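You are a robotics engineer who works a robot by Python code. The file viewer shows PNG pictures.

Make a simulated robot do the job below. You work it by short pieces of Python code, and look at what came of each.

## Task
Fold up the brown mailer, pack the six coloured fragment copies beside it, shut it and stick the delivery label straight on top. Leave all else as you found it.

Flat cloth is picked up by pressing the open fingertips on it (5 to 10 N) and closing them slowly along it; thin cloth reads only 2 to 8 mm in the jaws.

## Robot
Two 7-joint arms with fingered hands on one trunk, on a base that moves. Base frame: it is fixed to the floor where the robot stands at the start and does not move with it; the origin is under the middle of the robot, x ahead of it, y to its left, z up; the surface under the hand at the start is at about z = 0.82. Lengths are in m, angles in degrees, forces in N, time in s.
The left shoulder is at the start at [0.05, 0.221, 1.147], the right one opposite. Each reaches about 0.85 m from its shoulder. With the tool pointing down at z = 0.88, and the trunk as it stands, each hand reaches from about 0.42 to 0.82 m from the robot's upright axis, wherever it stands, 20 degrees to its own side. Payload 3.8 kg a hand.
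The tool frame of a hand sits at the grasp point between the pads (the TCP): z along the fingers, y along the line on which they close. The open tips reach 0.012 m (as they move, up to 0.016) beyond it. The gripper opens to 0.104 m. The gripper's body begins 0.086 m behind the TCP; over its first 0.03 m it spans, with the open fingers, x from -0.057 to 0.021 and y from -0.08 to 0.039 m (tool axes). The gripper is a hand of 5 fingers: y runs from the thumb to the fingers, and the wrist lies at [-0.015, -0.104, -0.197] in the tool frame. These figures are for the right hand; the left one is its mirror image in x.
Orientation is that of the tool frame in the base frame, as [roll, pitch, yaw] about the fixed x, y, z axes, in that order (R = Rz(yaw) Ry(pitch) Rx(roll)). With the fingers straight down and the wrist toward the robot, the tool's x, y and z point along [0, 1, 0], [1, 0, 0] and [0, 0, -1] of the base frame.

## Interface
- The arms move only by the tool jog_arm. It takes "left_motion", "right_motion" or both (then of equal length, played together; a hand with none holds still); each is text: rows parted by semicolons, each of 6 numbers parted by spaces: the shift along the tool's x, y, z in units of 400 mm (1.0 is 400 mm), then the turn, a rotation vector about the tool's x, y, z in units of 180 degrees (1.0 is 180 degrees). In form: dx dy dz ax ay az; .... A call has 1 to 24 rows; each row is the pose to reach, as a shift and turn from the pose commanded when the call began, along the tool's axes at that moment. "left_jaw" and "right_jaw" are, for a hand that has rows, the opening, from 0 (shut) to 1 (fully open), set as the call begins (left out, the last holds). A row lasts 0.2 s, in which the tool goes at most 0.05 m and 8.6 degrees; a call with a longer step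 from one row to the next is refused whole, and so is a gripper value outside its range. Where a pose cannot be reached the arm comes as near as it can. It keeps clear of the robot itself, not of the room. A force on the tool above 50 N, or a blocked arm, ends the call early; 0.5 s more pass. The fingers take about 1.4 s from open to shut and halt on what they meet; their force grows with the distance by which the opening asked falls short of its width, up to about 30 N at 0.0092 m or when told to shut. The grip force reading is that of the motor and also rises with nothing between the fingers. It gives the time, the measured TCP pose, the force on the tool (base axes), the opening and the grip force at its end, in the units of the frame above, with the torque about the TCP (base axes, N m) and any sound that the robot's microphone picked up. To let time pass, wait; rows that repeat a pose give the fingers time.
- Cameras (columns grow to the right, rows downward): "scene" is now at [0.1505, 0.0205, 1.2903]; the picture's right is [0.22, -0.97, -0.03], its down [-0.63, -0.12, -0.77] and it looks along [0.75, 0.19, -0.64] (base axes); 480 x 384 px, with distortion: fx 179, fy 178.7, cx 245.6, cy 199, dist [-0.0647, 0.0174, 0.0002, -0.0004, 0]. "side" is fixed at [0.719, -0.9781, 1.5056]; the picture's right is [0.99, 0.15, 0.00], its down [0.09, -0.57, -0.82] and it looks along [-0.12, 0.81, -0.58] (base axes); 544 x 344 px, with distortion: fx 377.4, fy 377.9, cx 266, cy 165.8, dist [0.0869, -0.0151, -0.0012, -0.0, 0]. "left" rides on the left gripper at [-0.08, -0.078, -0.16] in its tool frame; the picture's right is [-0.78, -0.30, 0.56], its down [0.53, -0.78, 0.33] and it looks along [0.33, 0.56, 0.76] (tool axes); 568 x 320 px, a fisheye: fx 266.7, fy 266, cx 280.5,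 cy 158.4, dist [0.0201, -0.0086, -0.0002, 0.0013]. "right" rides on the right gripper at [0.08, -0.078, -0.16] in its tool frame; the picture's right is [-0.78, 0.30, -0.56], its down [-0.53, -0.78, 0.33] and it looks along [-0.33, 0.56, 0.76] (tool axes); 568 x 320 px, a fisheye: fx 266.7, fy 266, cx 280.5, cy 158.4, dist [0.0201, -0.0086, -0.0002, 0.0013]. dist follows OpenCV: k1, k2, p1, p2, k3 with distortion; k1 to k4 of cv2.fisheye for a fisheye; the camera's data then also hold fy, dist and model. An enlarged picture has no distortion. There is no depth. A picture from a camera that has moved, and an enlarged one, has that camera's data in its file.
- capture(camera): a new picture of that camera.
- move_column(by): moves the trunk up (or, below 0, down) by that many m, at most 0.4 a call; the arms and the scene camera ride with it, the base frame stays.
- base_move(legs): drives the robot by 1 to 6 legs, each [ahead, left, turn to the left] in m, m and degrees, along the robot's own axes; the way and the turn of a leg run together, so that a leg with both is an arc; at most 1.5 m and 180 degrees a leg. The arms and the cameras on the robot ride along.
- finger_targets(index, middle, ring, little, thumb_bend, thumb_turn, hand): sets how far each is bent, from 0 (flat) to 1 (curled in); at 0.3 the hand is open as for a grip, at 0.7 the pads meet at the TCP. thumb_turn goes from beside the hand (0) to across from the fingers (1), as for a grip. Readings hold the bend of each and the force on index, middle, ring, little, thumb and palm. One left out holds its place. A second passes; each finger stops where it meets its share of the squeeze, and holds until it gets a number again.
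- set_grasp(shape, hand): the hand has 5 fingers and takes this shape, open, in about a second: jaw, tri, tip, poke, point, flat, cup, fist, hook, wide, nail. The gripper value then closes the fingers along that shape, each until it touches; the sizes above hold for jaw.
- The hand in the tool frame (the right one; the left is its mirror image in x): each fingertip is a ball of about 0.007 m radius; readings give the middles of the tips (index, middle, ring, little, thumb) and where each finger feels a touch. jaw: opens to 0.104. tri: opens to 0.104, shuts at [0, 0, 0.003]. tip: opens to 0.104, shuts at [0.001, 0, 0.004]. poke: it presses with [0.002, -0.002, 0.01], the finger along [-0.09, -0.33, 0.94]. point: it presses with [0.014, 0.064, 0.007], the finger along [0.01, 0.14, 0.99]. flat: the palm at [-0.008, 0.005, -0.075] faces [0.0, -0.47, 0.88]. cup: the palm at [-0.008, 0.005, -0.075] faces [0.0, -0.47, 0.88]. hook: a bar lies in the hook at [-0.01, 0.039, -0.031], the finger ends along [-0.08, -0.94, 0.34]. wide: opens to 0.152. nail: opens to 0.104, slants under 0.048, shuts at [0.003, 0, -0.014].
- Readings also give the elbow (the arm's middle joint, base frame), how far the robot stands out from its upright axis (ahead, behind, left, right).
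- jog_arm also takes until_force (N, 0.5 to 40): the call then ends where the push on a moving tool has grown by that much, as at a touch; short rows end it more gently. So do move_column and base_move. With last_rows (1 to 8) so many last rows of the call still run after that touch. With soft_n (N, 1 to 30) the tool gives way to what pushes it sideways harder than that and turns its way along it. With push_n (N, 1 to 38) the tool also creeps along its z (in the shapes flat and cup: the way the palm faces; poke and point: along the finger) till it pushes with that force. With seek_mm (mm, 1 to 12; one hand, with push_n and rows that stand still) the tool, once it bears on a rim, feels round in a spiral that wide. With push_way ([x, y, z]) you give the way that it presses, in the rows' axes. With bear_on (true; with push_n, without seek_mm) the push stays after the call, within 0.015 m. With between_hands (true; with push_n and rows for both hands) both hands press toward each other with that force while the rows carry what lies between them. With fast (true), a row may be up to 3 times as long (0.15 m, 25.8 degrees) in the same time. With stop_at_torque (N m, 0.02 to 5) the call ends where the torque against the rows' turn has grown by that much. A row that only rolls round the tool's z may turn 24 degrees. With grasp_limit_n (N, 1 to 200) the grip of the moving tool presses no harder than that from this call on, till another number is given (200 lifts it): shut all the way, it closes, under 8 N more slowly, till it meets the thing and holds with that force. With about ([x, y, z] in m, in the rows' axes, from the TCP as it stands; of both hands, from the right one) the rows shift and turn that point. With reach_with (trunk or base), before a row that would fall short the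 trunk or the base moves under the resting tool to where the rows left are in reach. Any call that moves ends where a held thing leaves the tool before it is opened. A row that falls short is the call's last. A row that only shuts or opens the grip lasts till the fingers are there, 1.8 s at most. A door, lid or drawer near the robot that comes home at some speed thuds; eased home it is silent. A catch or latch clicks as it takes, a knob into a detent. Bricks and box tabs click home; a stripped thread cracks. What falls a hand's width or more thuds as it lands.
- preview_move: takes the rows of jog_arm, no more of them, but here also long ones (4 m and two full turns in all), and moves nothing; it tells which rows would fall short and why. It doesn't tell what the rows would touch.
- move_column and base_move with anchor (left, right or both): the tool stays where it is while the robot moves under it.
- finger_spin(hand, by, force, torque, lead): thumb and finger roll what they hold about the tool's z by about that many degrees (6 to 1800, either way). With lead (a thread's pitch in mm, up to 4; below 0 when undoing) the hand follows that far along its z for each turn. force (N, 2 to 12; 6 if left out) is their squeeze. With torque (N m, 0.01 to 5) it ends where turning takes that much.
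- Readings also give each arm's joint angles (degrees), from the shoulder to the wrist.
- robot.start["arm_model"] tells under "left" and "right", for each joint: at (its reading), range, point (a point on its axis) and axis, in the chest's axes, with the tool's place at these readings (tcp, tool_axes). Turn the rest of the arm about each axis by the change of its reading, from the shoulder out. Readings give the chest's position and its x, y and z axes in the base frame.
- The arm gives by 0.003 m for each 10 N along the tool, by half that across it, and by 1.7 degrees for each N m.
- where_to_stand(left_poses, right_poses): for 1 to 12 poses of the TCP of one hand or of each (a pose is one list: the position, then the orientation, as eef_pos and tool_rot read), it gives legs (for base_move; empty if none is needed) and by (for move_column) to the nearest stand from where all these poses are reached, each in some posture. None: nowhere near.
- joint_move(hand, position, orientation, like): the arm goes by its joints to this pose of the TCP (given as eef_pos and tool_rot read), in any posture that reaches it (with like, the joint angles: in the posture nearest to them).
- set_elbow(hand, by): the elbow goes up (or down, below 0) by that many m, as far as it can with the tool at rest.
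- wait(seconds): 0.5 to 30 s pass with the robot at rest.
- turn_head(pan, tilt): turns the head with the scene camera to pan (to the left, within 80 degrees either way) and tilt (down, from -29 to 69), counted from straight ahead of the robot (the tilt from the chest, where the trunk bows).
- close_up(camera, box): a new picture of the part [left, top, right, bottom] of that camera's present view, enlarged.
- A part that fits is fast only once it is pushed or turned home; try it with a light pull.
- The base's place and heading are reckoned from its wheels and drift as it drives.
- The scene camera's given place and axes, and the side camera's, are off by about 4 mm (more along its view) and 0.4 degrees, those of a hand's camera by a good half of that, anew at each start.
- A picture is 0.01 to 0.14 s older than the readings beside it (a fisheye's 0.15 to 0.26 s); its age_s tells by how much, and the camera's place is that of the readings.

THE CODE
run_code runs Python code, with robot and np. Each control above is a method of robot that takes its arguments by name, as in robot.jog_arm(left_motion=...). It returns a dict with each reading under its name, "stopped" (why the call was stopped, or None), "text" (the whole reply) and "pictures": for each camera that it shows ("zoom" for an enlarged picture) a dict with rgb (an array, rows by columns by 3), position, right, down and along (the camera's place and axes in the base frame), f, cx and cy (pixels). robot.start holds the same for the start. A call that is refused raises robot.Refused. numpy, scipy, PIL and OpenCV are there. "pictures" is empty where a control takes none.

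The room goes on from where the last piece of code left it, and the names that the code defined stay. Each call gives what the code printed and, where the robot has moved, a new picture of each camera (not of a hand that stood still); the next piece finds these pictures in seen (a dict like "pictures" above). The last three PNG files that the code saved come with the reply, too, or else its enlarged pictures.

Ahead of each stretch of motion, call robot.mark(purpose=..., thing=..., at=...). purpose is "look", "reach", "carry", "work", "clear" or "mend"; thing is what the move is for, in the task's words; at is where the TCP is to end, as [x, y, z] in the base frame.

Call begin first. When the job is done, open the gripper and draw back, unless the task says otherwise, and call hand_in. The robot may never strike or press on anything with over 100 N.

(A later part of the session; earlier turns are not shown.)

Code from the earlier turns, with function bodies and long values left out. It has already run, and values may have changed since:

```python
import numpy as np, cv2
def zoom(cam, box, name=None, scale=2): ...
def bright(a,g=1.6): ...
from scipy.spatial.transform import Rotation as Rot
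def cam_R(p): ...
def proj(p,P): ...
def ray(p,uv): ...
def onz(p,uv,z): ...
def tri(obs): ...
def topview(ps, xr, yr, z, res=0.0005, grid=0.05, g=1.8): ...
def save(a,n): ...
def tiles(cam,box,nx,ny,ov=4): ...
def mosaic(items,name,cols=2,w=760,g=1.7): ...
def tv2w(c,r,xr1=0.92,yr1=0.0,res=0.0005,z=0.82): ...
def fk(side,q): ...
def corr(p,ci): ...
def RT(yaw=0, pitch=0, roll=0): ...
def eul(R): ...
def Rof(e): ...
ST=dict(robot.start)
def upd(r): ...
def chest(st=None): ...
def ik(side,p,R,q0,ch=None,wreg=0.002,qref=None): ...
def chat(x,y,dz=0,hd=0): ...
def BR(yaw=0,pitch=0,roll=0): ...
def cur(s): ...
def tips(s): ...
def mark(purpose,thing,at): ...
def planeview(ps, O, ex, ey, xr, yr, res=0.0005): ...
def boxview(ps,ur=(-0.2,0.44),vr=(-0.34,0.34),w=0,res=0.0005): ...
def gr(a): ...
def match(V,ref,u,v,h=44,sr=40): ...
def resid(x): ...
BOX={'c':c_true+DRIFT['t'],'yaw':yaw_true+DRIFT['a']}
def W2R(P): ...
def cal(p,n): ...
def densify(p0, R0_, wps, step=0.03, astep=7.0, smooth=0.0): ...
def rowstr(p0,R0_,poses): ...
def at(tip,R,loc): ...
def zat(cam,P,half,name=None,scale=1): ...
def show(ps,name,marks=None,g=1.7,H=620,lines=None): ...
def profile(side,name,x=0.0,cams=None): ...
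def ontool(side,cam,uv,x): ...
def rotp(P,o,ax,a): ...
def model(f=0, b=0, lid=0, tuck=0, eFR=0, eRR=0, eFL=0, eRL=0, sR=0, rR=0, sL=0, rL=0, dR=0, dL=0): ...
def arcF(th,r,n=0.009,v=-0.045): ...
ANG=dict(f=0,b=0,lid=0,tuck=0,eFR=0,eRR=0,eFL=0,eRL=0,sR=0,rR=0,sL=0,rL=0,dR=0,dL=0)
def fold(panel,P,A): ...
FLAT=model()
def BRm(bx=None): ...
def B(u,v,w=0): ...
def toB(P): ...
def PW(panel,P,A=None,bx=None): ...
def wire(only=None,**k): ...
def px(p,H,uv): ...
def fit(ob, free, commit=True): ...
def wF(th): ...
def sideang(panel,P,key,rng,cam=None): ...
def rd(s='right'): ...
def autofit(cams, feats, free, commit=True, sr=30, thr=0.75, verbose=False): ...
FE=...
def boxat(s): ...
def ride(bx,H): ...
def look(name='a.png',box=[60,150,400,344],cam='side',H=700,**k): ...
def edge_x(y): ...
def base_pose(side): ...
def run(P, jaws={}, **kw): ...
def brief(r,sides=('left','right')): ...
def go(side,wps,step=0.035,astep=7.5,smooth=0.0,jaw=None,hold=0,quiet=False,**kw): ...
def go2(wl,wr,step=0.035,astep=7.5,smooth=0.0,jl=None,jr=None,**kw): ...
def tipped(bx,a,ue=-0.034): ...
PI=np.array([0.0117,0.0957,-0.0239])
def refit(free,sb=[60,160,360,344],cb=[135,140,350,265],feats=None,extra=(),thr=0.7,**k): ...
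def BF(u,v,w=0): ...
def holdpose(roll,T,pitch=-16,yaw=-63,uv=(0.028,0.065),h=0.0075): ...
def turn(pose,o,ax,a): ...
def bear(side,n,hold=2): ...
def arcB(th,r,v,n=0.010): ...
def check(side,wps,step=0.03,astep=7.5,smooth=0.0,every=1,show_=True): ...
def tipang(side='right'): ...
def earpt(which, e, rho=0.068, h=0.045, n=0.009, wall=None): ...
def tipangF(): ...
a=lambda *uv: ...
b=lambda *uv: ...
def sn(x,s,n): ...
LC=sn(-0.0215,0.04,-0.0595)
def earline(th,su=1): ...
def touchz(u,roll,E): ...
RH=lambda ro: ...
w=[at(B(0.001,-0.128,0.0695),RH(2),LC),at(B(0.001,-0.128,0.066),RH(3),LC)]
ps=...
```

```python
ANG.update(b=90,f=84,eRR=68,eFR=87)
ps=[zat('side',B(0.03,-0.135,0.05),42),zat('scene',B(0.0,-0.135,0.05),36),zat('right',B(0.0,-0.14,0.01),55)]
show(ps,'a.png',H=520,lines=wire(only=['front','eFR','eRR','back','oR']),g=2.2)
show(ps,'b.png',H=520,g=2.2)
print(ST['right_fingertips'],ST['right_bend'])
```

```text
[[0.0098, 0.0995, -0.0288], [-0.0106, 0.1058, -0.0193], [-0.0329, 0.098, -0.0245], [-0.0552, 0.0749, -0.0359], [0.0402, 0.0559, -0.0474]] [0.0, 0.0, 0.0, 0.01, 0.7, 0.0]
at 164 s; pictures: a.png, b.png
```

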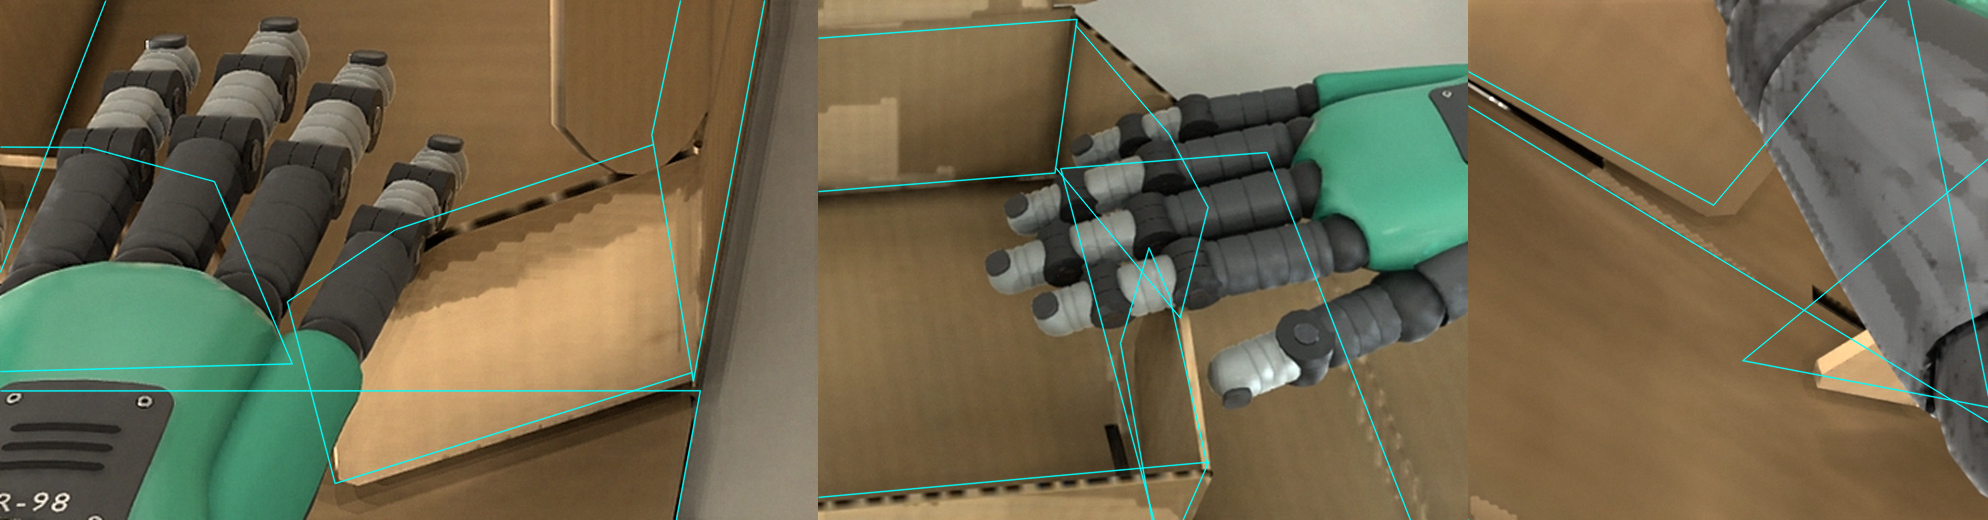

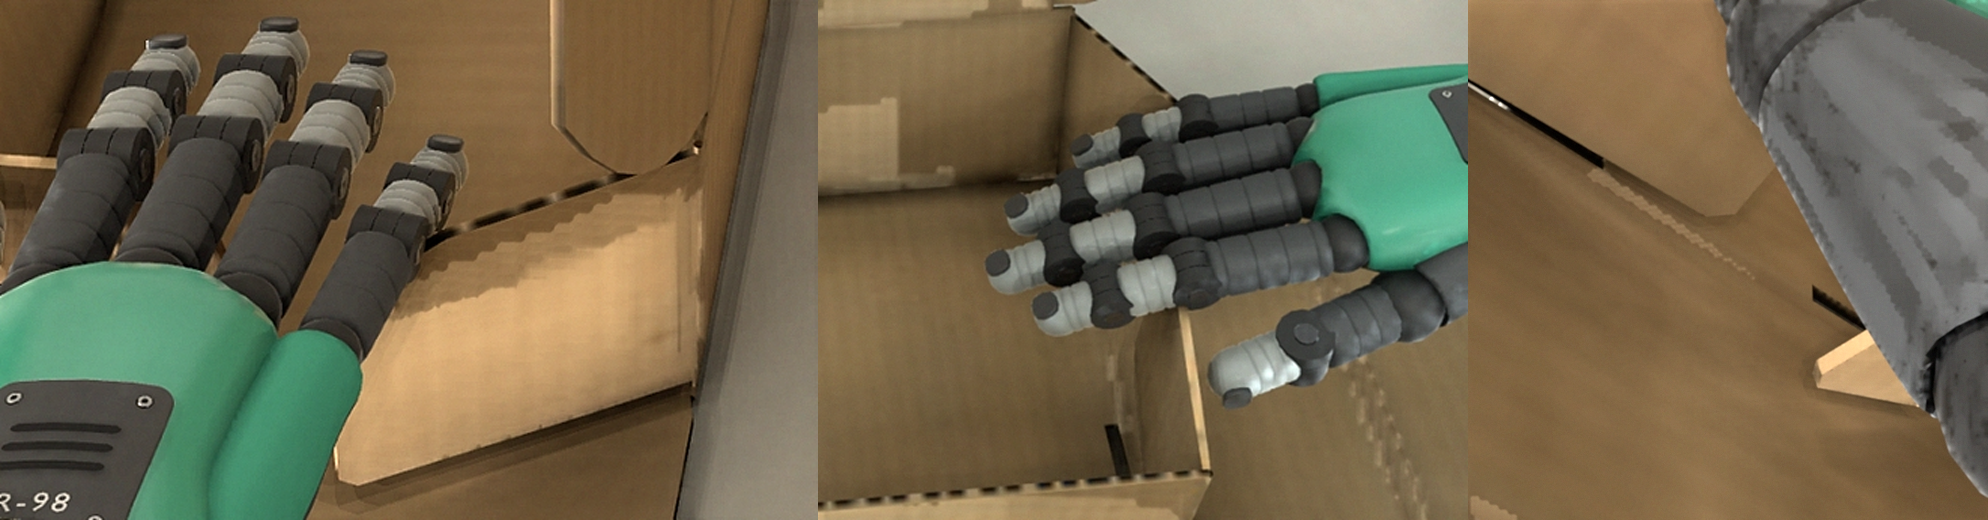

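```python
p,R=cur('right')
LC2=sn(-0.0215,0.030,-0.073)
c=toB(p+R@LC2); print(c)
w=[at(B(c[0],c[1]+0.003,c[2]-0.006),BR(92,-29,3),LC2),at(B(c[0]+0.002,c[1]+0.007,c[2]-0.007),BR(94,-37,3),LC2)]
o=check('right',w); print(np.round(o[-1][3][-4:],3))
mark('work','brown mailer: hold by the right ears',w[-1][0])
r=go('right',w,step=0.012,astep=4)
r=bear('right',20,hold=2)
print(toB(cur('right')[0]+cur('right')[1]@LC2), ST['right_wrist_torque'])
ps=[cal(zoom('side',[90,150,310,344]),'side'),zat('side',B(0.03,-0.135,0.05),42),zat('scene',B(0.0,-0.135,0.05),36)]
show(ps,'a.png',H=480,lines=wire(only=['front','eFR','eRR','back','eFL','eRL']),g=2.0)
```

```text
[ 0.0042 -0.141   0.0775]
right 3 rows; max err 0.0 0.0 qmin [ 41.  36. -39.  73. 114. -84. -89.] qmax [ 42.  41. -37.  82. 120. -80. -82.]
  preview: every row is in reach | right fingertips at the last pose, as now bent (base frame): [[0.369, -0.452, 0.895], [0.388, -0.437, 0.892], [0.412, -0.441, 0.89], [0.438, -0.461, 0.885], [0.35, -0.503, 0.889]]
[[ 0.137 -0.787  0.953]
 [ 0.241 -0.775  0.926]
 [ 0.453 -0.708  0.911]
 [ 0.441 -0.656  0.896]]
t 165.2 stopped None
  right [0.3889, -0.5141, 0.826] [143.3, -1.9, -167.8] F [-4.4, -4.7, 16.6] w 0.0962 g 0.2 ff [4.8, 0.1, 0.0, 14.7, 0.1, 0.0] q [40, 36, -36, 76, 120, -84, -89]
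  > left_still pressing with: 24
  > left_touch: [[-0.011, 0.0952, -0.0188], [0.0114, 0.1052, -0.016], [0.0332, 0.0953, -0.019], -, -]
  > right_touch: [[0.0142, 0.067, -0.045], -, -, [-0.0531, 0.0483, -0.0596], -]
   err mm [-2.3  0.1  8.9] rows 4
t 166.4 stopped None
  right [0.389, -0.5141, 0.8262] [143.0, -1.3, -167.8] F [-4.3, -3.7, 19.1] w 0.0001 g 0.1 ff [6.2, 0.0, 0.0, 15.7, 0.0, 0.1] q [40, 36, -36, 76, 120, -84, -89]
  > left_mean force: [3.38, -1.14, 22.94]
  > left_still pressing with: 24
  > left_touch: [[-0.0119, 0.0939, -0.0189], [0.0116, 0.1049, -0.0162], [0.0327, 0.0961, -0.0194], -, -]
  > right_mean force: [-4.53, -4.26, 18.05]
  > right_still pressing with: 20
  > right_touch: [[0.0117, 0.0666, -0.0438], -, -, [-0.0536, 0.0482, -0.0582], -]
   err mm [-2.2  0.1  9.1] rows 3
[ 0.0018 -0.1338  0.0803] [0.67, -0.92, -0.17]
at 166 s; pictures: scene, right, side
```

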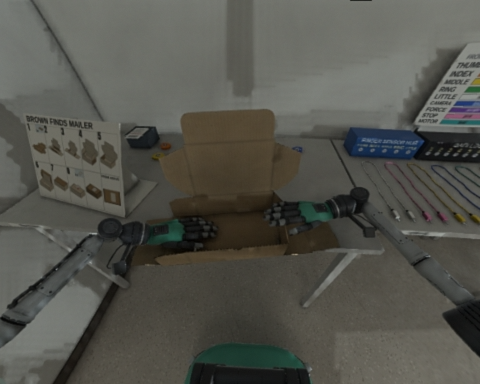

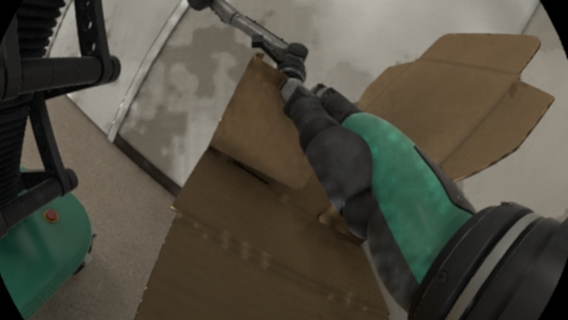

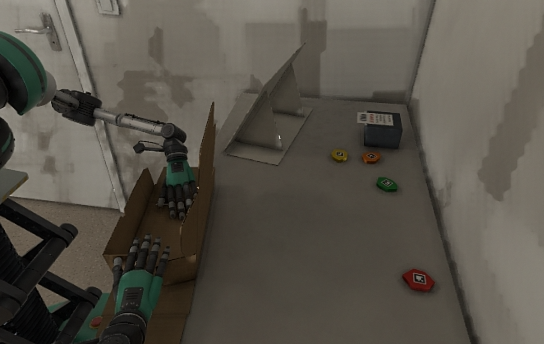

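```python
ps=[cal(zoom('side',[90,150,310,344]),'side'),zat('side',B(0.03,-0.135,0.05),42),zat('scene',B(0.0,-0.135,0.05),36)]
show(ps,'c.png',H=480,lines=wire(only=['front','eFR','eRR','back','eFL','eRL']),g=2.0)
p=cal(zoom('scene',[120,150,350,290]),'scene'); q=zat('right',B(0,-0.14,0.02),90)
show([p,q],'d.png',H=600,lines=wire(),g=2.2)
print(np.round([toB(t) for t in tips('left')],3))
```

```text
[[-0.002  0.067  0.006]
 [ 0.023  0.062  0.004]
 [ 0.042  0.075  0.004]
 [ 0.058  0.106  0.009]
 [-0.04   0.103  0.015]]
at 166 s; pictures: d.png
```

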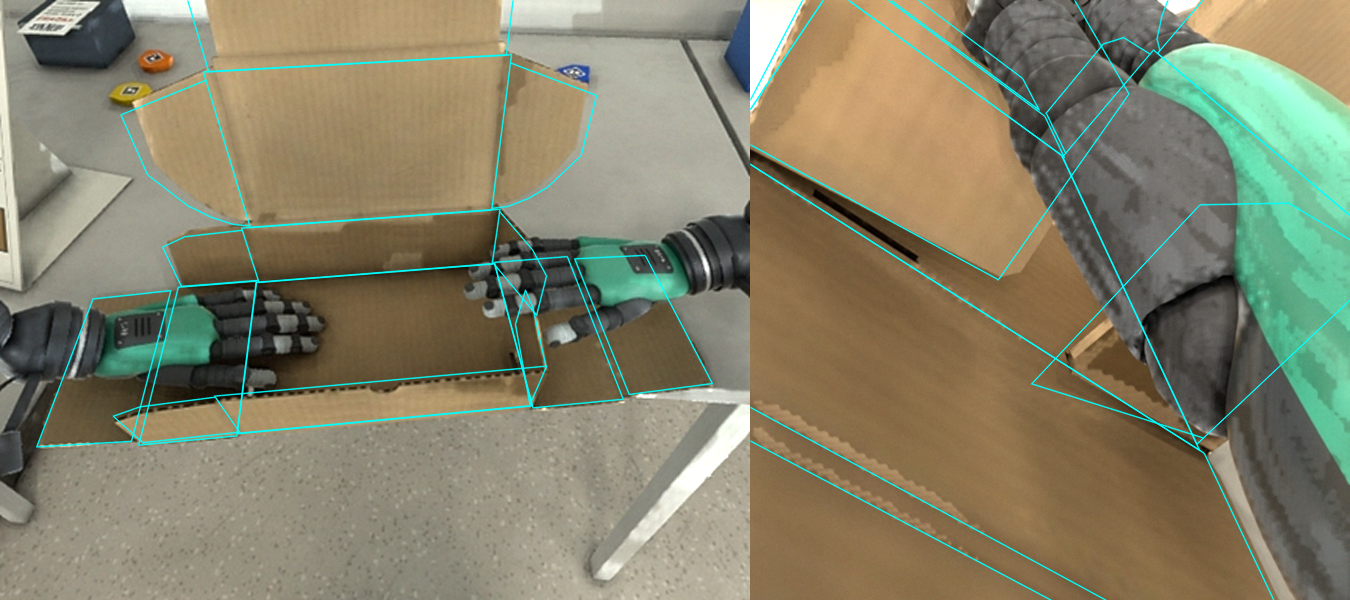

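View /tmp/c.png

```text
The path /tmp/c.png does not exist. Please provide a valid path.
```

```python
import os; print(os.getcwd(), os.listdir('.')[:30])
ANG.update(b=86,f=83,eRR=76,eFR=90)
ps=[cal(zoom('side',[90,150,310,344]),'side'),zat('side',B(0.03,-0.135,0.05),42)]
show(ps,'a.png',H=560,lines=wire(only=['front','eFR','eRR','back','eFL','eRL','lid']),g=2.0)
for nm in ['W','W2','W3']:
    v=globals()[nm]
    try:
        print(nm); 
        for p_,R_ in v: print('  ',np.round(toB(p_+R_@PI),3),np.round(eul(R_),0))
    except Exception as e: print(nm,type(v),e)
```

```text
/workdir/runs/start0 ['now.json', '.link', '.new', 'a.png', '.mark', 'c.png', '.shown', 'd.png', 'z.png', 'printed.txt', 'pics', 'm.png', 'b.png']
W
   [-0.097 -0.19   0.028] [-158.    0. -178.]
   [-0.074 -0.19   0.031] [-156.    0. -178.]
   [-0.054 -0.183  0.031] [-154.    0. -178.]
   [-0.038 -0.171  0.032] [-154.    0. -178.]
   [-0.028 -0.154  0.034] [-154.    0. -176.]
   [-0.024 -0.135  0.038] [-154.    0. -174.]
   [-0.026 -0.115  0.041] [-154.    0. -172.]
   [-0.034 -0.096  0.041] [-154.    0. -169.]
   [-0.045 -0.081  0.04 ] [-154.    0. -166.]
   [-0.058 -0.071  0.037] [-154.    0. -164.]
   [-0.064 -0.068  0.036] [-154.    0. -163.]
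W2
   [-0.127 -0.096  0.06 ] [-158.   10. -177.]
   [-0.116 -0.097  0.064] [-158.   10. -177.]
   [-0.104 -0.098  0.066] [-158.   10. -177.]
   [-0.093 -0.098  0.066] [-158.   10. -177.]
   [-0.081 -0.099  0.065] [-158.   10. -177.]
   [-0.07  -0.1    0.061] [-158.   10. -177.]
   [-0.06  -0.1    0.055] [-158.   10. -177.]
W3
   [ 0.047 -0.083  0.053] [-158.   -0.  130.]
   [ 0.034 -0.1    0.057] [-158.    0.  143.]
   [ 0.027 -0.121  0.059] [-158.    0.  157.]
   [ 0.027 -0.143  0.058] [-158.    0.  170.]
   [ 0.036 -0.166  0.055] [-158.    0.  180.]
at 166 s; pictures: a.png
```

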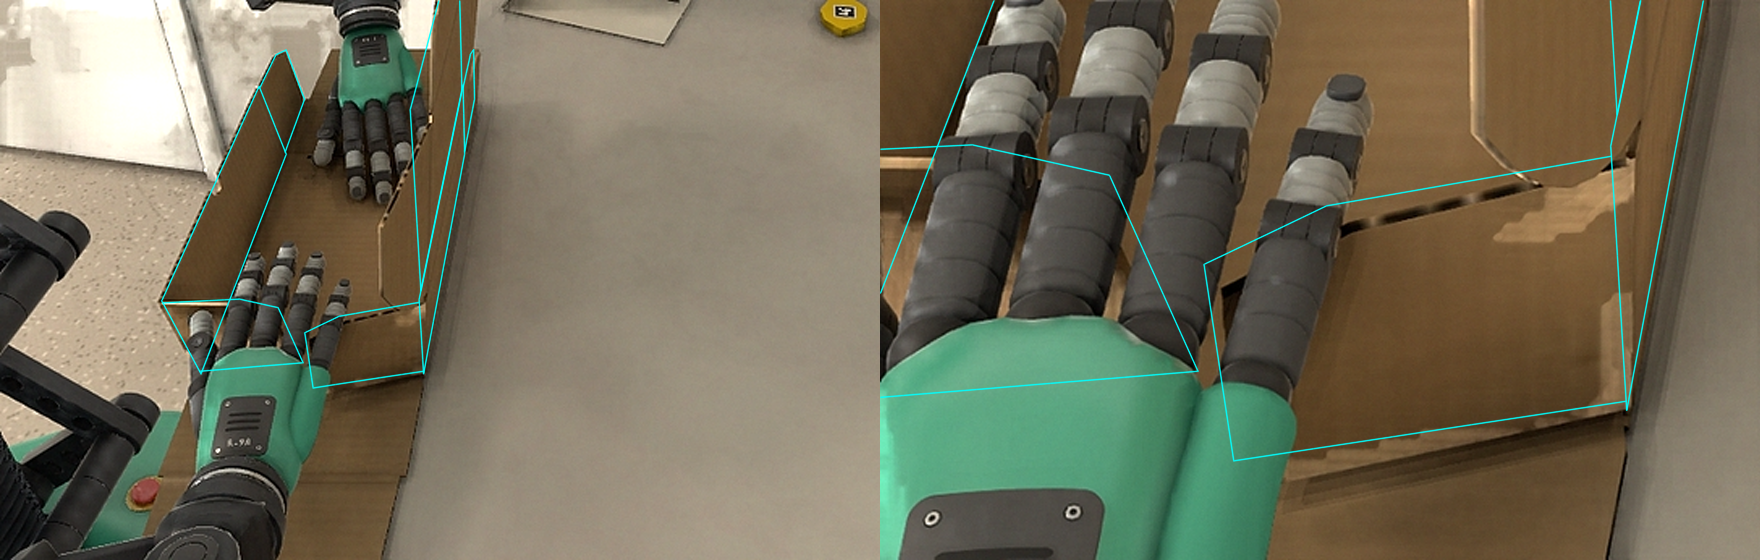

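```python
ANG.update(b=85,f=83,eRR=74,eFR=90)
PIL_=PI*np.array([-1,1,1])
def hand_pts(side,shape='probe'):
    m=1 if side=='right' else -1
    P=[(0.0117,0.0957,-0.0239,.008),(0.010,0.062,-0.05,.009),(0.008,0.028,-0.075,.011),(0.058,0.007,-0.02,.009),(0.05,-0.02,-0.05,.012),(0.03,-0.04,-0.09,.02),
       (-0.010,0.032,-0.034,.009),(-0.028,0.028,-0.04,.009),(-0.046,0.018,-0.05,.009),(-0.047,0.015,-0.08,.012),(-0.045,-0.03,-0.11,.016),(-0.015,-0.065,-0.14,.04),(-0.015,-0.104,-0.197,.055),(0.08,-0.078,-0.16,.03)]
    P=np.array(P); P[:,0]*=m; return P
CARD=np.array([[0.426,0.03,0.82],[0.575,-0.008,1.075],[0.657,0.424,1.08]])
def card_dist(P):
    e1=CARD[1]-CARD[0]; e2=CARD[2]-CARD[1]; n=np.cross(e1,e2); n/=np.linalg.norm(n)
    ab=np.linalg.lstsq(np.c_[e1,e2],(P-CARD[0]).T,rcond=None)[0].T.clip(0,1)
    return np.linalg.norm(P-(CARD[0]+ab[:,:1]*e1+ab[:,1:]*e2),axis=1)
def panel_pts(names,**k):
    A=dict(ANG);A.update(k); out=[]
    import matplotlib.path as mp
    for n in names:
        F=np.array(FLAT[n])[:,:2]; lo,hi=F.min(0),F.max(0)
        G=np.stack(np.meshgrid(np.arange(lo[0],hi[0]+.001,0.004),np.arange(lo[1],hi[1]+.001,0.004)),-1).reshape(-1,2)
        G=G[mp.Path(F).contains_points(G,radius=1e-4)|mp.Path(F).contains_points(G,radius=-1e-4)]; out.append(PW(n,G,A))
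    return np.concatenate(out)
def clear(side,poses,names,H=None,**k):
    from scipy.spatial import cKDTree
    H=hand_pts(side) if H is None else H; T_=cKDTree(panel_pts(names,**k))
    for p_,R_ in poses:
        P=p_+H[:,:3]@R_.T; d=T_.query(P)[0]-H[:,3]; c=card_dist(P)-H[:,3]; z=P[:,2]-H[:,3]-0.8202
        print('  tip',np.round(toB(P[0]),3),'box %.3f(%d) card %.3f(%d) table %.3f(%d)'%(d.min(),d.argmin(),c.min(),c.argmin(),z.min(),z.argmin()))
try:
    import matplotlib
except Exception as e:
    print('no mpl')
    def panel_pts(names,**k):
        A=dict(ANG);A.update(k); out=[]
        for n in names:
            F=np.array(FLAT[n])[:,:2]; lo,hi=F.min(0),F.max(0)
            G=np.stack(np.meshgrid(np.arange(lo[0],hi[0]+.001,0.004),np.arange(lo[1],hi[1]+.001,0.004)),-1).reshape(-1,2)
            C_=(F*1000).astype(np.float32); G=G[[cv2.pointPolygonTest(C_,(float(a*1000),float(b*1000)),True)>-1 for a,b in G]]; out.append(PW(n,G,A))
        return np.concatenate(out)
pre=[at(B(0.005,0.085,0.06),BR(-66,-14),PIL_),at(B(0.01,0.14,0.125),BR(-68,0),PIL_),at(B(0.04,0.215,0.125),BR(-70,16),PIL_)]
app=[at(B(0.100,0.228,0.085),BR(-72,22),PIL_),at(B(0.106,0.205,0.054),BR(-72,24),PIL_)]
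es=[0,12,25,40,55,70,85,100,115,130,145,158,168]
hd=np.interp(es,[0,85,130,168],[-72,-72,-52,-36])
WE=[at(earpt('RL',e,rho=0.066,h=0.050,n=0.008,wall=85),BR(h,26),PIL_) for e,h in zip(es,hd)]
o=check('left',pre+app+WE)
clear('left',pre+app+WE,['front','eFL','back','lid','dL','tuck'])
```

```text
no mpl
left 22 rows; max err 0.0 0.0 qmin [  -5.   41.  -35.   88.   57. -106.  -57.] qmax [ 51.  72.   8. 122.  95. -56.  18.]
  preview: every row is in reach | left fingertips at the last pose, as now bent (base frame): [[0.446, -0.291, 0.865], [0.462, -0.274, 0.857], [0.468, -0.252, 0.865], [0.466, -0.227, 0.887], [0.41, -0.306, 0.903]]
  tip [0.005 0.085 0.06 ] box 0.002(4) card 0.173(10) table 0.028(3)
  tip [0.01  0.14  0.125] box 0.049(3) card 0.167(8) table 0.114(3)
  tip [0.04  0.215 0.125] box 0.058(0) card 0.108(8) table 0.119(0)
  tip [0.1   0.228 0.085] box 0.059(1) card 0.046(8) table 0.079(0)
  tip [0.106 0.205 0.054] box 0.051(2) card 0.054(10) table 0.048(0)
  tip [0.096 0.192 0.049] box 0.039(2) card 0.070(10) table 0.043(0)
  tip [0.082 0.193 0.05 ] box 0.043(2) card 0.080(10) table 0.044(0)
  tip [0.068 0.189 0.052] box 0.048(2) card 0.093(10) table 0.046(0)
  tip [0.052 0.182 0.053] box 0.046(9) card 0.110(8) table 0.047(0)
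  tip [0.039 0.171 0.054] box 0.038(9) card 0.126(8) table 0.048(0)
  tip [0.029 0.156 0.055] box 0.030(9) card 0.143(10) table 0.049(0)
  tip [0.024 0.14  0.055] box 0.024(9) card 0.158(10) table 0.049(0)
  tip [0.022 0.123 0.056] box 0.029(9) card 0.176(10) table 0.050(0)
  tip [0.025 0.106 0.055] box 0.031(3) card 0.192(10) table 0.049(0)
  tip [0.033 0.09  0.055] box 0.032(3) card 0.205(10) table 0.049(0)
  tip [0.044 0.077 0.054] box 0.031(9) card 0.215(10) table 0.048(0)
  tip [0.056 0.068 0.053] box 0.024(0) card 0.220(10) table 0.047(0)
  tip [0.067 0.063 0.052] box 0.014(0) card 0.223(10) table 0.046(0)
at 166 s; pictures: scene, side
```

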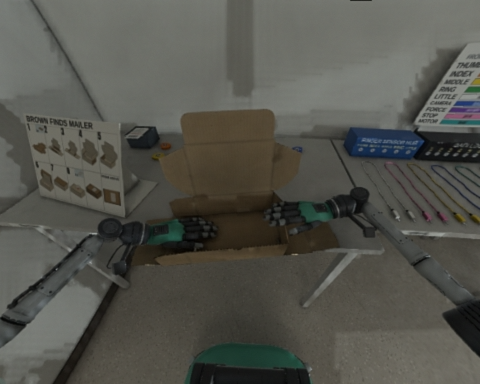

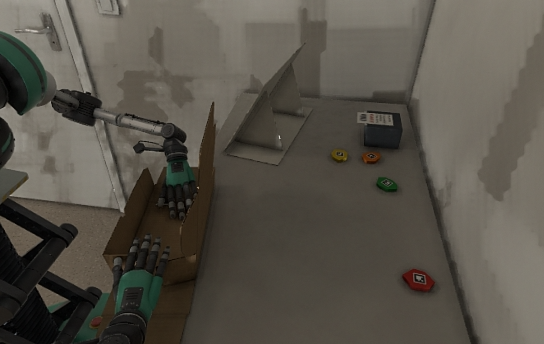

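```python
b=base_pose('right'); cpt=b[0]+b[1]@LC2
hdg=Rot.from_euler('z',BOX['yaw']+94,degrees=True).apply([1,0,0])
w=[turn(b,cpt,hdg,-3.0)]
r=go('right',w,hold=2,push_n=25,bear_on=True,push_way=[float(x) for x in b[1].T@np.array([0,0,-1.])])
mark('reach','brown mailer: left rear ear',app[-1][0])
p,R=cur('left')
r=go('left',[(p+np.array([0,0,0.02]),R)]+pre,step=0.035)
r=upd(robot.finger_targets(index=0,middle=0.95,ring=0.95,little=0.95,thumb_bend=0.75,thumb_turn=0.45,hand='left')); brief(r)
refit(['x','y','yaw'],feats=[f for f in FE if f[0] in('base','oR','iR','oL','iL')],commit=False)
ps=[cal(zoom('side',[90,120,310,344]),'side'),cal(zoom('scene',[120,150,350,290]),'scene')]
show(ps,'a.png',H=560,lines=wire(),g=2.0)
```

```text
t 167.5 stopped None
  right [0.3928, -0.5137, 0.8216] [142.5, 1.4, -167.8] F [-3.9, -4.9, 22.2] w 0.0959 g 0.2 ff [9.3, 0.0, 0.1, 16.8, 0.0, 0.0] q [39, 36, -36, 75, 120, -83, -92]
  > left_mean force: [3.0, -0.7, 22.68]
  > left_still pressing with: 24
  > left_touch: [[-0.0115, 0.0941, -0.0185], [0.0111, 0.105, -0.0159], [0.0328, 0.0956, -0.0192], -, -]
  > right_mean force: [-3.41, -4.63, 21.96]
  > right_still pressing with: 25
  > right_touch: [[0.0133, 0.0691, -0.0484], -, -, [-0.0544, 0.0477, -0.0579], -]
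   err mm [-1.4 -1.6  8. ] rows 3
t 170.5 stopped None
  left [0.3681, -0.056, 0.9589] [-159.9, 0.4, 27.2] F [-0.2, 0.0, -0.7] w 0.0 g 0.2 ff [0.0, 0.0, 0.0, 0.1, 0.0, 0.0] q [43, 66, -18, 106, 86, -99, -36]
  > right_still pressing with: 25
  > right_touch: [[0.0136, 0.0694, -0.0499], -, -, -, -]
   err mm [ 8.4 -7.6  8.3] rows 9
t 171.8 stopped None
  left [0.3677, -0.0559, 0.9591] [-160.0, 0.4, 27.4] F [0.3, 0.9, 0.3] w 0.0889 g 0.1 ff [0.0, 0.0, 0.0, 0.1, 0.0, 0.0] q [43, 66, -18, 106, 86, -99, -36]
  right [0.3953, -0.512, 0.8117] [142.2, -1.4, -167.7] F [3.0, 2.0, 28.4] w 0.0003 g 0.0 ff [26.8, 0.1, 0.1, 0.0, 0.0, 0.0] q [40, 34, -36, 71, 120, -85, -92]
  > left_mean force: [-0.47, -0.06, -0.09]
  > right_mean force: [3.33, 1.47, 25.64]
  > right_still pressing with: 25
  > right_touch: [[0.0142, 0.0678, -0.0479], -, -, -, -]
0 features
fit {'c': array([ 0.387 , -0.3593,  0.8222]), 'yaw': 8.2, 'pitch': 0.0, 'roll': 0.0} {} res []
at 172 s; pictures: scene, right, left, side, a.png
```

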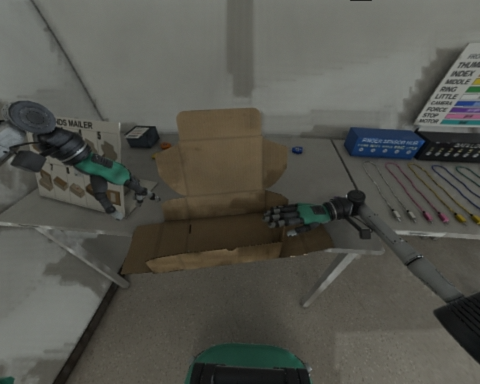

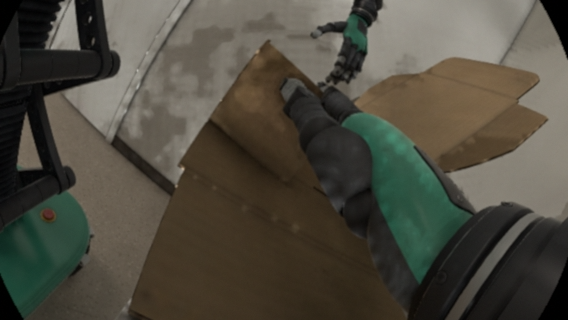

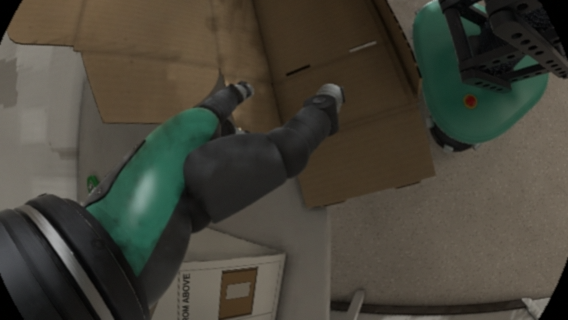

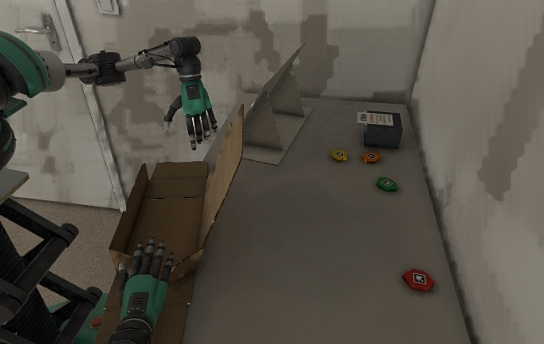

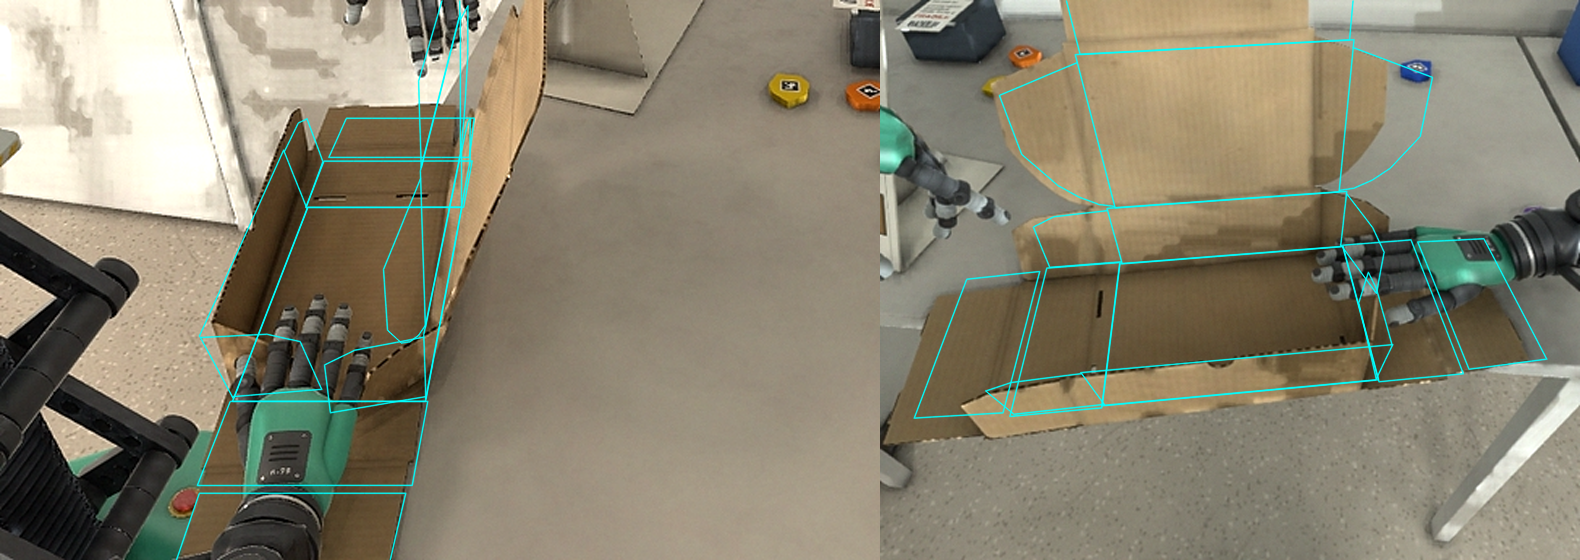

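```python
BOX['c']=np.array([0.388,-0.340,0.8222]); BOX['yaw']=11; ANG.update(b=72,f=92,eRR=50,eFR=92)
print(FE)
ob=refit(['x','y','yaw','f','b'],sb=[80,120,300,344],cb=[115,120,350,285],extra=('left',),verbose=False)
ps=[cal(zoom('side',[90,120,310,344]),'side'),cal(zoom('scene',[110,150,350,290]),'scene')]
show(ps,'a.png',H=560,lines=wire(),g=2.0)
ps=[zat('side',B(0.03,-0.15,0.05),42),zat('scene',B(0.0,-0.15,0.05),40),zat('right',B(0.0,-0.14,0.03),80)]
show(ps,'b.png',H=500,g=2.2)
```

```text
[('base', 0.045, -0.1229), ('base', -0.045, -0.1228), ('base', -0.045, 0.1229), ('base', 0.045, 0.1227), ('iL', 0.0788, 0.2972), ('iR', 0.0788, -0.2972), ('iR', -0.0793, -0.2971), ('iL', -0.0793, 0.2971), ('eRL', 0.1481, 0.2062), ('eRR', 0.1481, -0.2062), ('dL', 0.2392, 0.1903), ('dR', 0.3003, -0.1904), ('lid', 0.3322, 0.1182), ('lid', 0.3322, -0.1182)]
24 features
fit {'c': array([ 0.3735, -0.3415,  0.8222]), 'yaw': 10.38, 'pitch': 0.0, 'roll': 0.0} {'f': 92.0, 'b': 68.3} res [3.1 2.7 4.6 3.5 3.7 0.7 1.7 1.8 0.9 8.6 2.7 3.7 2.1 5.2 2.9 1.7 1.9 1.5 9.9 6.2 3.6 3.5 4.2 2.8]
at 172 s; pictures: a.png, b.png
```

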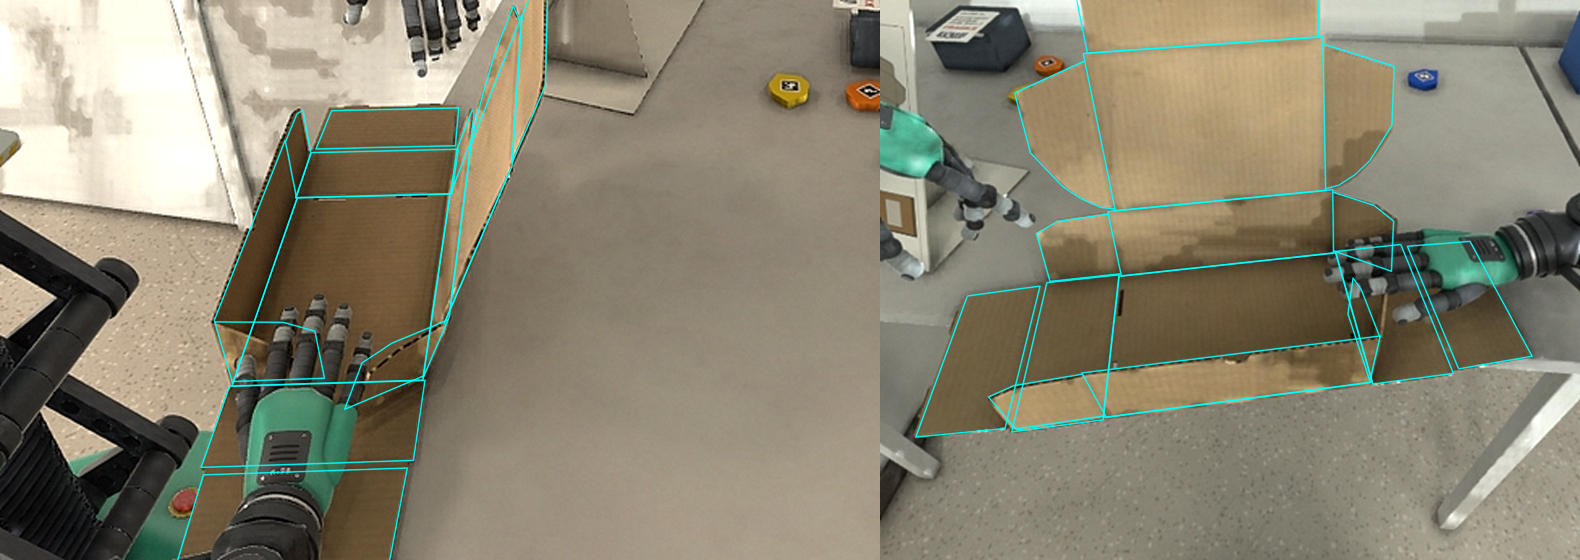

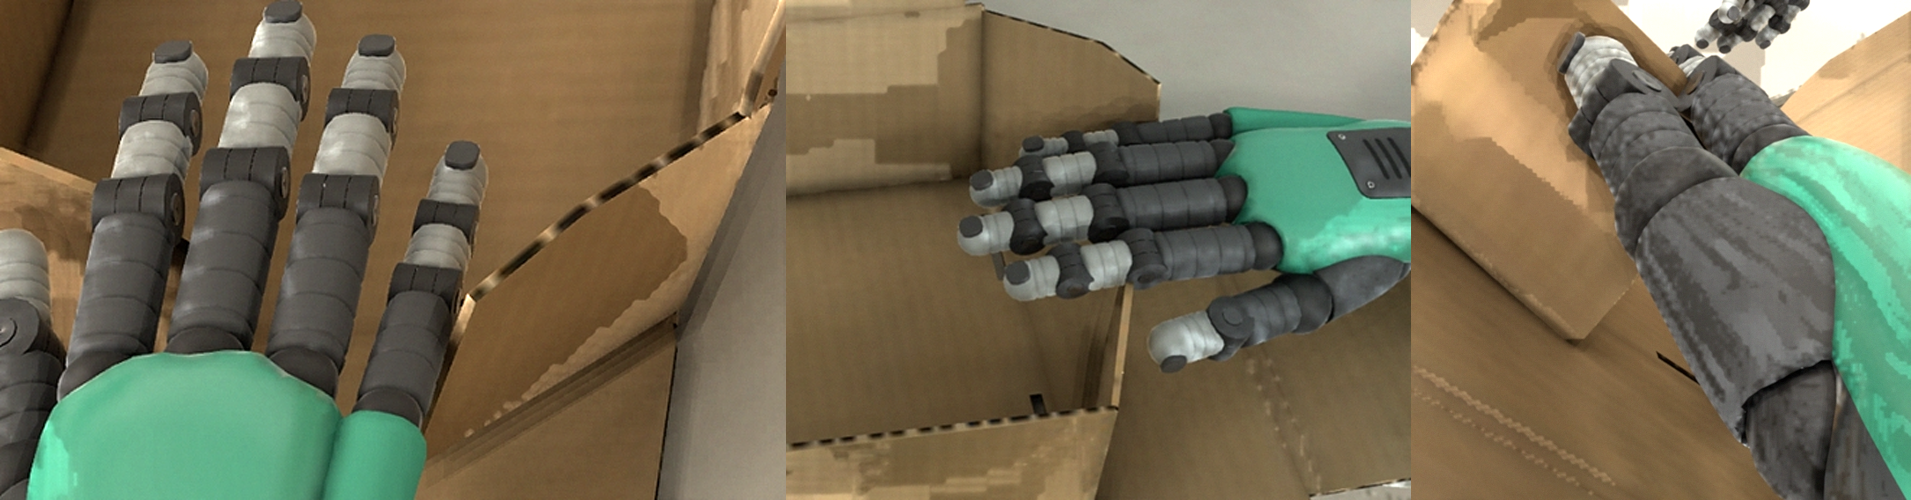

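```python
fit([o_ for o_ in ob],['x','y','z','yaw','pitch','roll','b'],commit=False)
ANG.update(eRR=48,eFR=76)
TFR=np.array([[0.0114,0.0940,-0.0215],[-0.0111,0.106,-0.0195],[-0.0329,0.098,-0.0245],[-0.0547,0.0735,-0.034],[0.0413,0.0558,-0.0469]]); TFL=TFR*[-1,1,1]
def flat_pts(side):
    P=[(*TFR[0],.008),(*TFR[1],.008),(*TFR[2],.008),(*TFR[3],.007),(*TFR[4],.009),(0.043,0.025,-0.068,.011),(0.036,-0.005,-0.09,.015),(0.02,-0.03,-0.11,.018),(0.008,0.028,-0.075,.011),(-0.05,0.045,-0.058,.008),(-0.047,0.015,-0.08,.012),(-0.042,-0.03,-0.11,.016),(-0.015,-0.065,-0.14,.04),(-0.015,-0.104,-0.197,.05),(0.08,-0.078,-0.16,.025)]
    P=np.array(P); P[:,0]*=1 if side=='right' else -1; return P
def floorpose(u,v,h,yaw=-76,pitch=-14,bx=None):
    bx=bx or BOX
    ro=min(np.arange(-10,10,0.25),key=lambda a:abs(np.subtract(*(TFL[[0,2]]@RT(0,pitch,a).T)[:,2])))
    R=RT(yaw+bx['yaw'],pitch,ro); W_=TFL@R.T
    p=bx['c']+BRm(bx).apply([u,v,0])-W_[1]; p[2]=bx['c'][2]+h-W_[:,2].min(); return p,R
piv=B(-0.03,-0.137,0)
def spun(a):
    b2=dict(BOX); b2['yaw']=BOX['yaw']+a; b2['c']=piv+Rot.from_euler('z',a,degrees=True).apply(BOX['c']-piv); return b2
B2=spun(-8.6); print(B2)
wl=[floorpose(0.022,0.10,0.085),floorpose(0.025,0.06,0.03),floorpose(0.030,0.052,0.012),floorpose(0.044,0.05,0.012)]
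for p_,R_ in wl: print(np.round([toB(p_+R_@t) for t in TFL],3).tolist())
clear('left',wl,['front','eFL','back','eRL','lid','dL'],H=flat_pts('left'))
wp=[floorpose(0.046,0.05,0.012,bx=spun(a)) for a in (-3,-6,-8.6)]+[floorpose(0.018,0.047,0.010,bx=B2)]
o=check('left',wl+wp)
sv=dict(BOX); BOX.update(B2); clear('left',wp[-2:],['front','eFL','back','eRL','lid','dL'],H=flat_pts('left'))
for v in(-0.297,0,0.297): print(v,'edge at u',(edge_x(B(0,v)[1])-B(0,v)[0]))
BOX.update(sv)
ps=[zat('left',B(0.0,0.1,0.02),120)]
show(ps,'a.png',H=560,lines=wire(),g=2.0)
```

```text
fit {'c': array([ 0.3734, -0.3416,  0.8234]), 'yaw': 10.57, 'pitch': -0.18, 'roll': 0.41} {'b': 68.0} res [1.7 0.8 1.8 1.6 3.7 0.7 0.8 1.4 2.2 8.5 4.4 4.6 2.5 5.2 2.7 1.7 1.7 1.8 8.6 5.8 2.2 3.7 2.1 3.4]
{'c': array([ 0.3945, -0.3438,  0.8222]), 'yaw': np.float64(1.7787804966867444), 'pitch': 0, 'roll': 0}
[[-0.003, 0.106, 0.086], [0.022, 0.1, 0.085], [0.041, 0.114, 0.086], [0.056, 0.145, 0.087], [-0.041, 0.141, 0.104]]
[[0.0, 0.066, 0.031], [0.025, 0.06, 0.03], [0.044, 0.074, 0.031], [0.059, 0.105, 0.032], [-0.038, 0.101, 0.049]]
[[0.005, 0.058, 0.013], [0.03, 0.052, 0.012], [0.049, 0.066, 0.013], [0.064, 0.097, 0.014], [-0.033, 0.093, 0.031]]
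[[0.019, 0.056, 0.013], [0.044, 0.05, 0.012], [0.063, 0.064, 0.013], [0.078, 0.095, 0.014], [-0.019, 0.091, 0.031]]
  tip [-0.003  0.106  0.086] box 0.039(4) card 0.157(11) table 0.079(1)
  tip [0.    0.066 0.031] box 0.020(6) card 0.149(13) table 0.024(1)
  tip [0.005 0.058 0.013] box 0.017(3) card 0.139(13) table 0.006(1)
  tip [0.019 0.056 0.013] box 0.004(3) card 0.127(13) table 0.006(1)
left 11 rows; max err 0.0 0.0 qmin [ -6.  40. -12.  94.  88. -91. -63.] qmax [ 32.  69.  13. 117.  97. -67. -37.]
  preview: every row is in reach | left fingertips at the last pose, as now bent (base frame): [[0.385, -0.292, 0.836], [0.394, -0.249, 0.789], [0.411, -0.235, 0.791], [0.435, -0.219, 0.805], [0.306, -0.227, 0.824]]
  tip [0.021 0.056 0.013] box 0.002(3) card 0.073(13) table 0.006(1)
  tip [-0.007  0.053  0.011] box 0.013(6) card 0.096(13) table 0.004(1)
-0.297 edge at u -0.05298153033482639
0 edge at u -0.033914718205680816
0.297 edge at u -0.0148479060765353
at 172 s; pictures: scene, side, a.png
```

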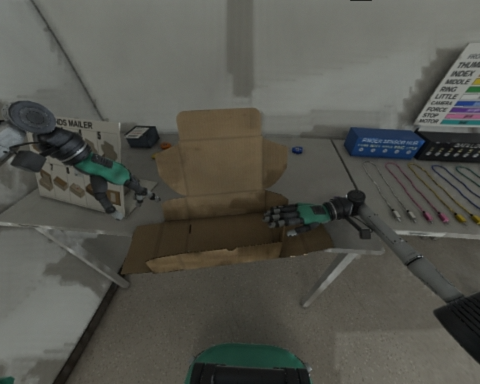

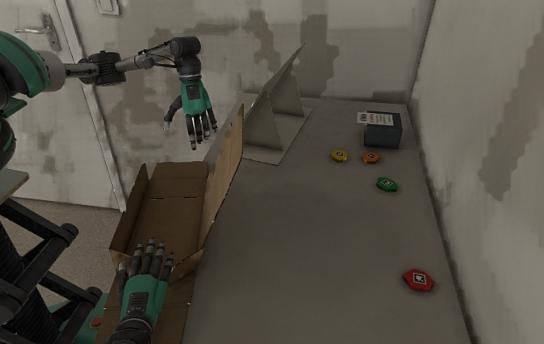

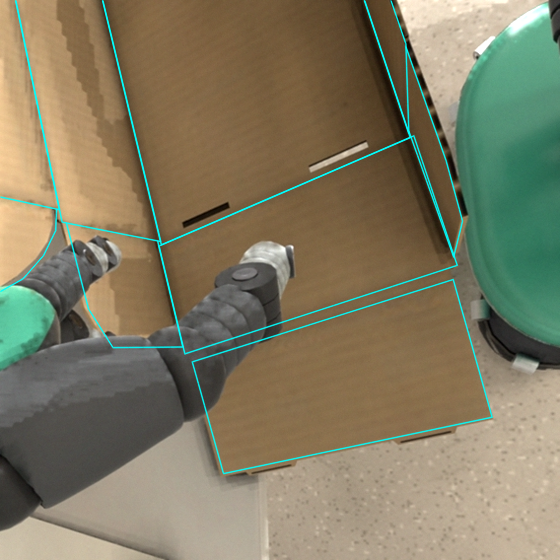

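```python
B2=spun(-11)
wl=[floorpose(0.022,0.10,0.085),floorpose(0.025,0.06,0.03),floorpose(0.032,0.052,0.012),floorpose(0.044,0.05,0.012)]
wp=[floorpose(0.049,0.05,0.012,yaw=-76-a*0.6,bx=spun(a)) for a in (-3,-6,-9,-11)]
for (p_,R_),a in zip(wp,(-3,-6,-9,-11)):
    bx=spun(a); print(np.round(BRm(bx).inv().apply(p_+R_@TFL[3]-bx['c']),4))
wp=[]
for a in (-3,-6,-9,-11):
    bx=spun(a); p_,R_=floorpose(0.049,0.05,0.012,yaw=-76-a*0.6,bx=bx); u_=BRm(bx).inv().apply(p_+R_@TFL[3]-bx['c'])[0]
    wp.append((p_+BRm(bx).apply([0.084-u_,0,0]),R_))
mark('mend','brown mailer: turn it square to the table edge',wp[-1][0])
r=bear('right',7,hold=3)
r=upd(robot.set_grasp(shape='flat',hand='left'))
r=go('left',wl,step=0.03)
r=go('left',wp,step=0.012); brief(r,('right',))
BOX.update(B2)
ob=refit(['x','y','yaw','b'],sb=[80,120,300,344],cb=[115,120,350,285])
ps=[cal(zoom('side',[90,120,310,344]),'side'),cal(zoom('scene',[110,130,350,280]),'scene')]
show(ps,'a.png',H=560,lines=wire(),g=2.0)
```

```text
[0.0818 0.0957 0.0144]
[0.0803 0.0967 0.0144]
[0.0788 0.0977 0.0144]
[0.0778 0.0983 0.0144]
t 173.1 stopped None
  right [0.3944, -0.5115, 0.8184] [143.2, -1.5, -167.8] F [2.5, 1.1, 11.1] w 0.0961 g 0.0 ff [11.1, 0.0, 0.1, 0.1, 0.1, 0.0] q [40, 35, -36, 74, 119, -84, -90]
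  > left_mean force: [0.12, -0.09, 0.09]
  > right_mean force: [3.16, 1.93, 16.93]
  > right_still pressing with: 7
  > right_touch: [[0.0151, 0.0629, -0.0432], -, -, -, -]
   err mm [ 0.   1.1 23.7] rows 4
t 177.2 stopped None
  left [0.3528, -0.2004, 0.7897] [166.1, 5.1, 24.6] F [-1.0, -0.2, -0.1] w 0.0 g 0.1 ff [0.0, 0.0, 0.1, 0.1, 0.0, 0.1] q [5, 52, -9, 108, 93, -61, -54]
  > right_still pressing with: 7
  > right_touch: [[0.0138, 0.066, -0.0486], -, -, [-0.0569, 0.0352, -0.063], -]
   err mm [-0.9  0.7 -1.1] rows 9
t 178.7 stopped None
  left [0.4099, -0.2088, 0.7924] [165.8, 4.7, 19.6] F [-1.0, -0.8, 0.1] w 0.0 g 0.0 ff [0.0, 0.1, 0.0, 1.2, 0.1, 0.1] q [23, 44, -18, 94, 92, -70, -60]
  > left_touch: [-, -, -, [0.0586, 0.0748, -0.0318], -]
  > right_still pressing with: 7
  > right_touch: [[0.0139, 0.0629, -0.0467], -, -, -, -]
   err mm [ 1.6 -0.4  1.6] rows 5
t 178.7 stopped None
  right [0.3936, -0.5122, 0.8137] [143.5, -1.1, -167.6] F [1.2, -0.4, 7.6] w 0.0001 g 0.1 ff [7.5, 0.0, 0.0, 0.2, 0.0, 0.0] q [40, 35, -36, 74, 119, -84, -91]
  > left_touch: [-, -, -, [0.0586, 0.0748, -0.0318], -]
  > right_still pressing with: 7
  > right_touch: [[0.0139, 0.0629, -0.0467], -, -, -, -]
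7 features
fit {'c': array([ 0.389 , -0.3415,  0.8222]), 'yaw': -0.47, 'pitch': 0.0, 'roll': 0.0} {'b': 49.4} res [0.6 2.4 1.2 0.5 4.6 2.8 1.3]
at 179 s; pictures: scene, left, side, a.png
```

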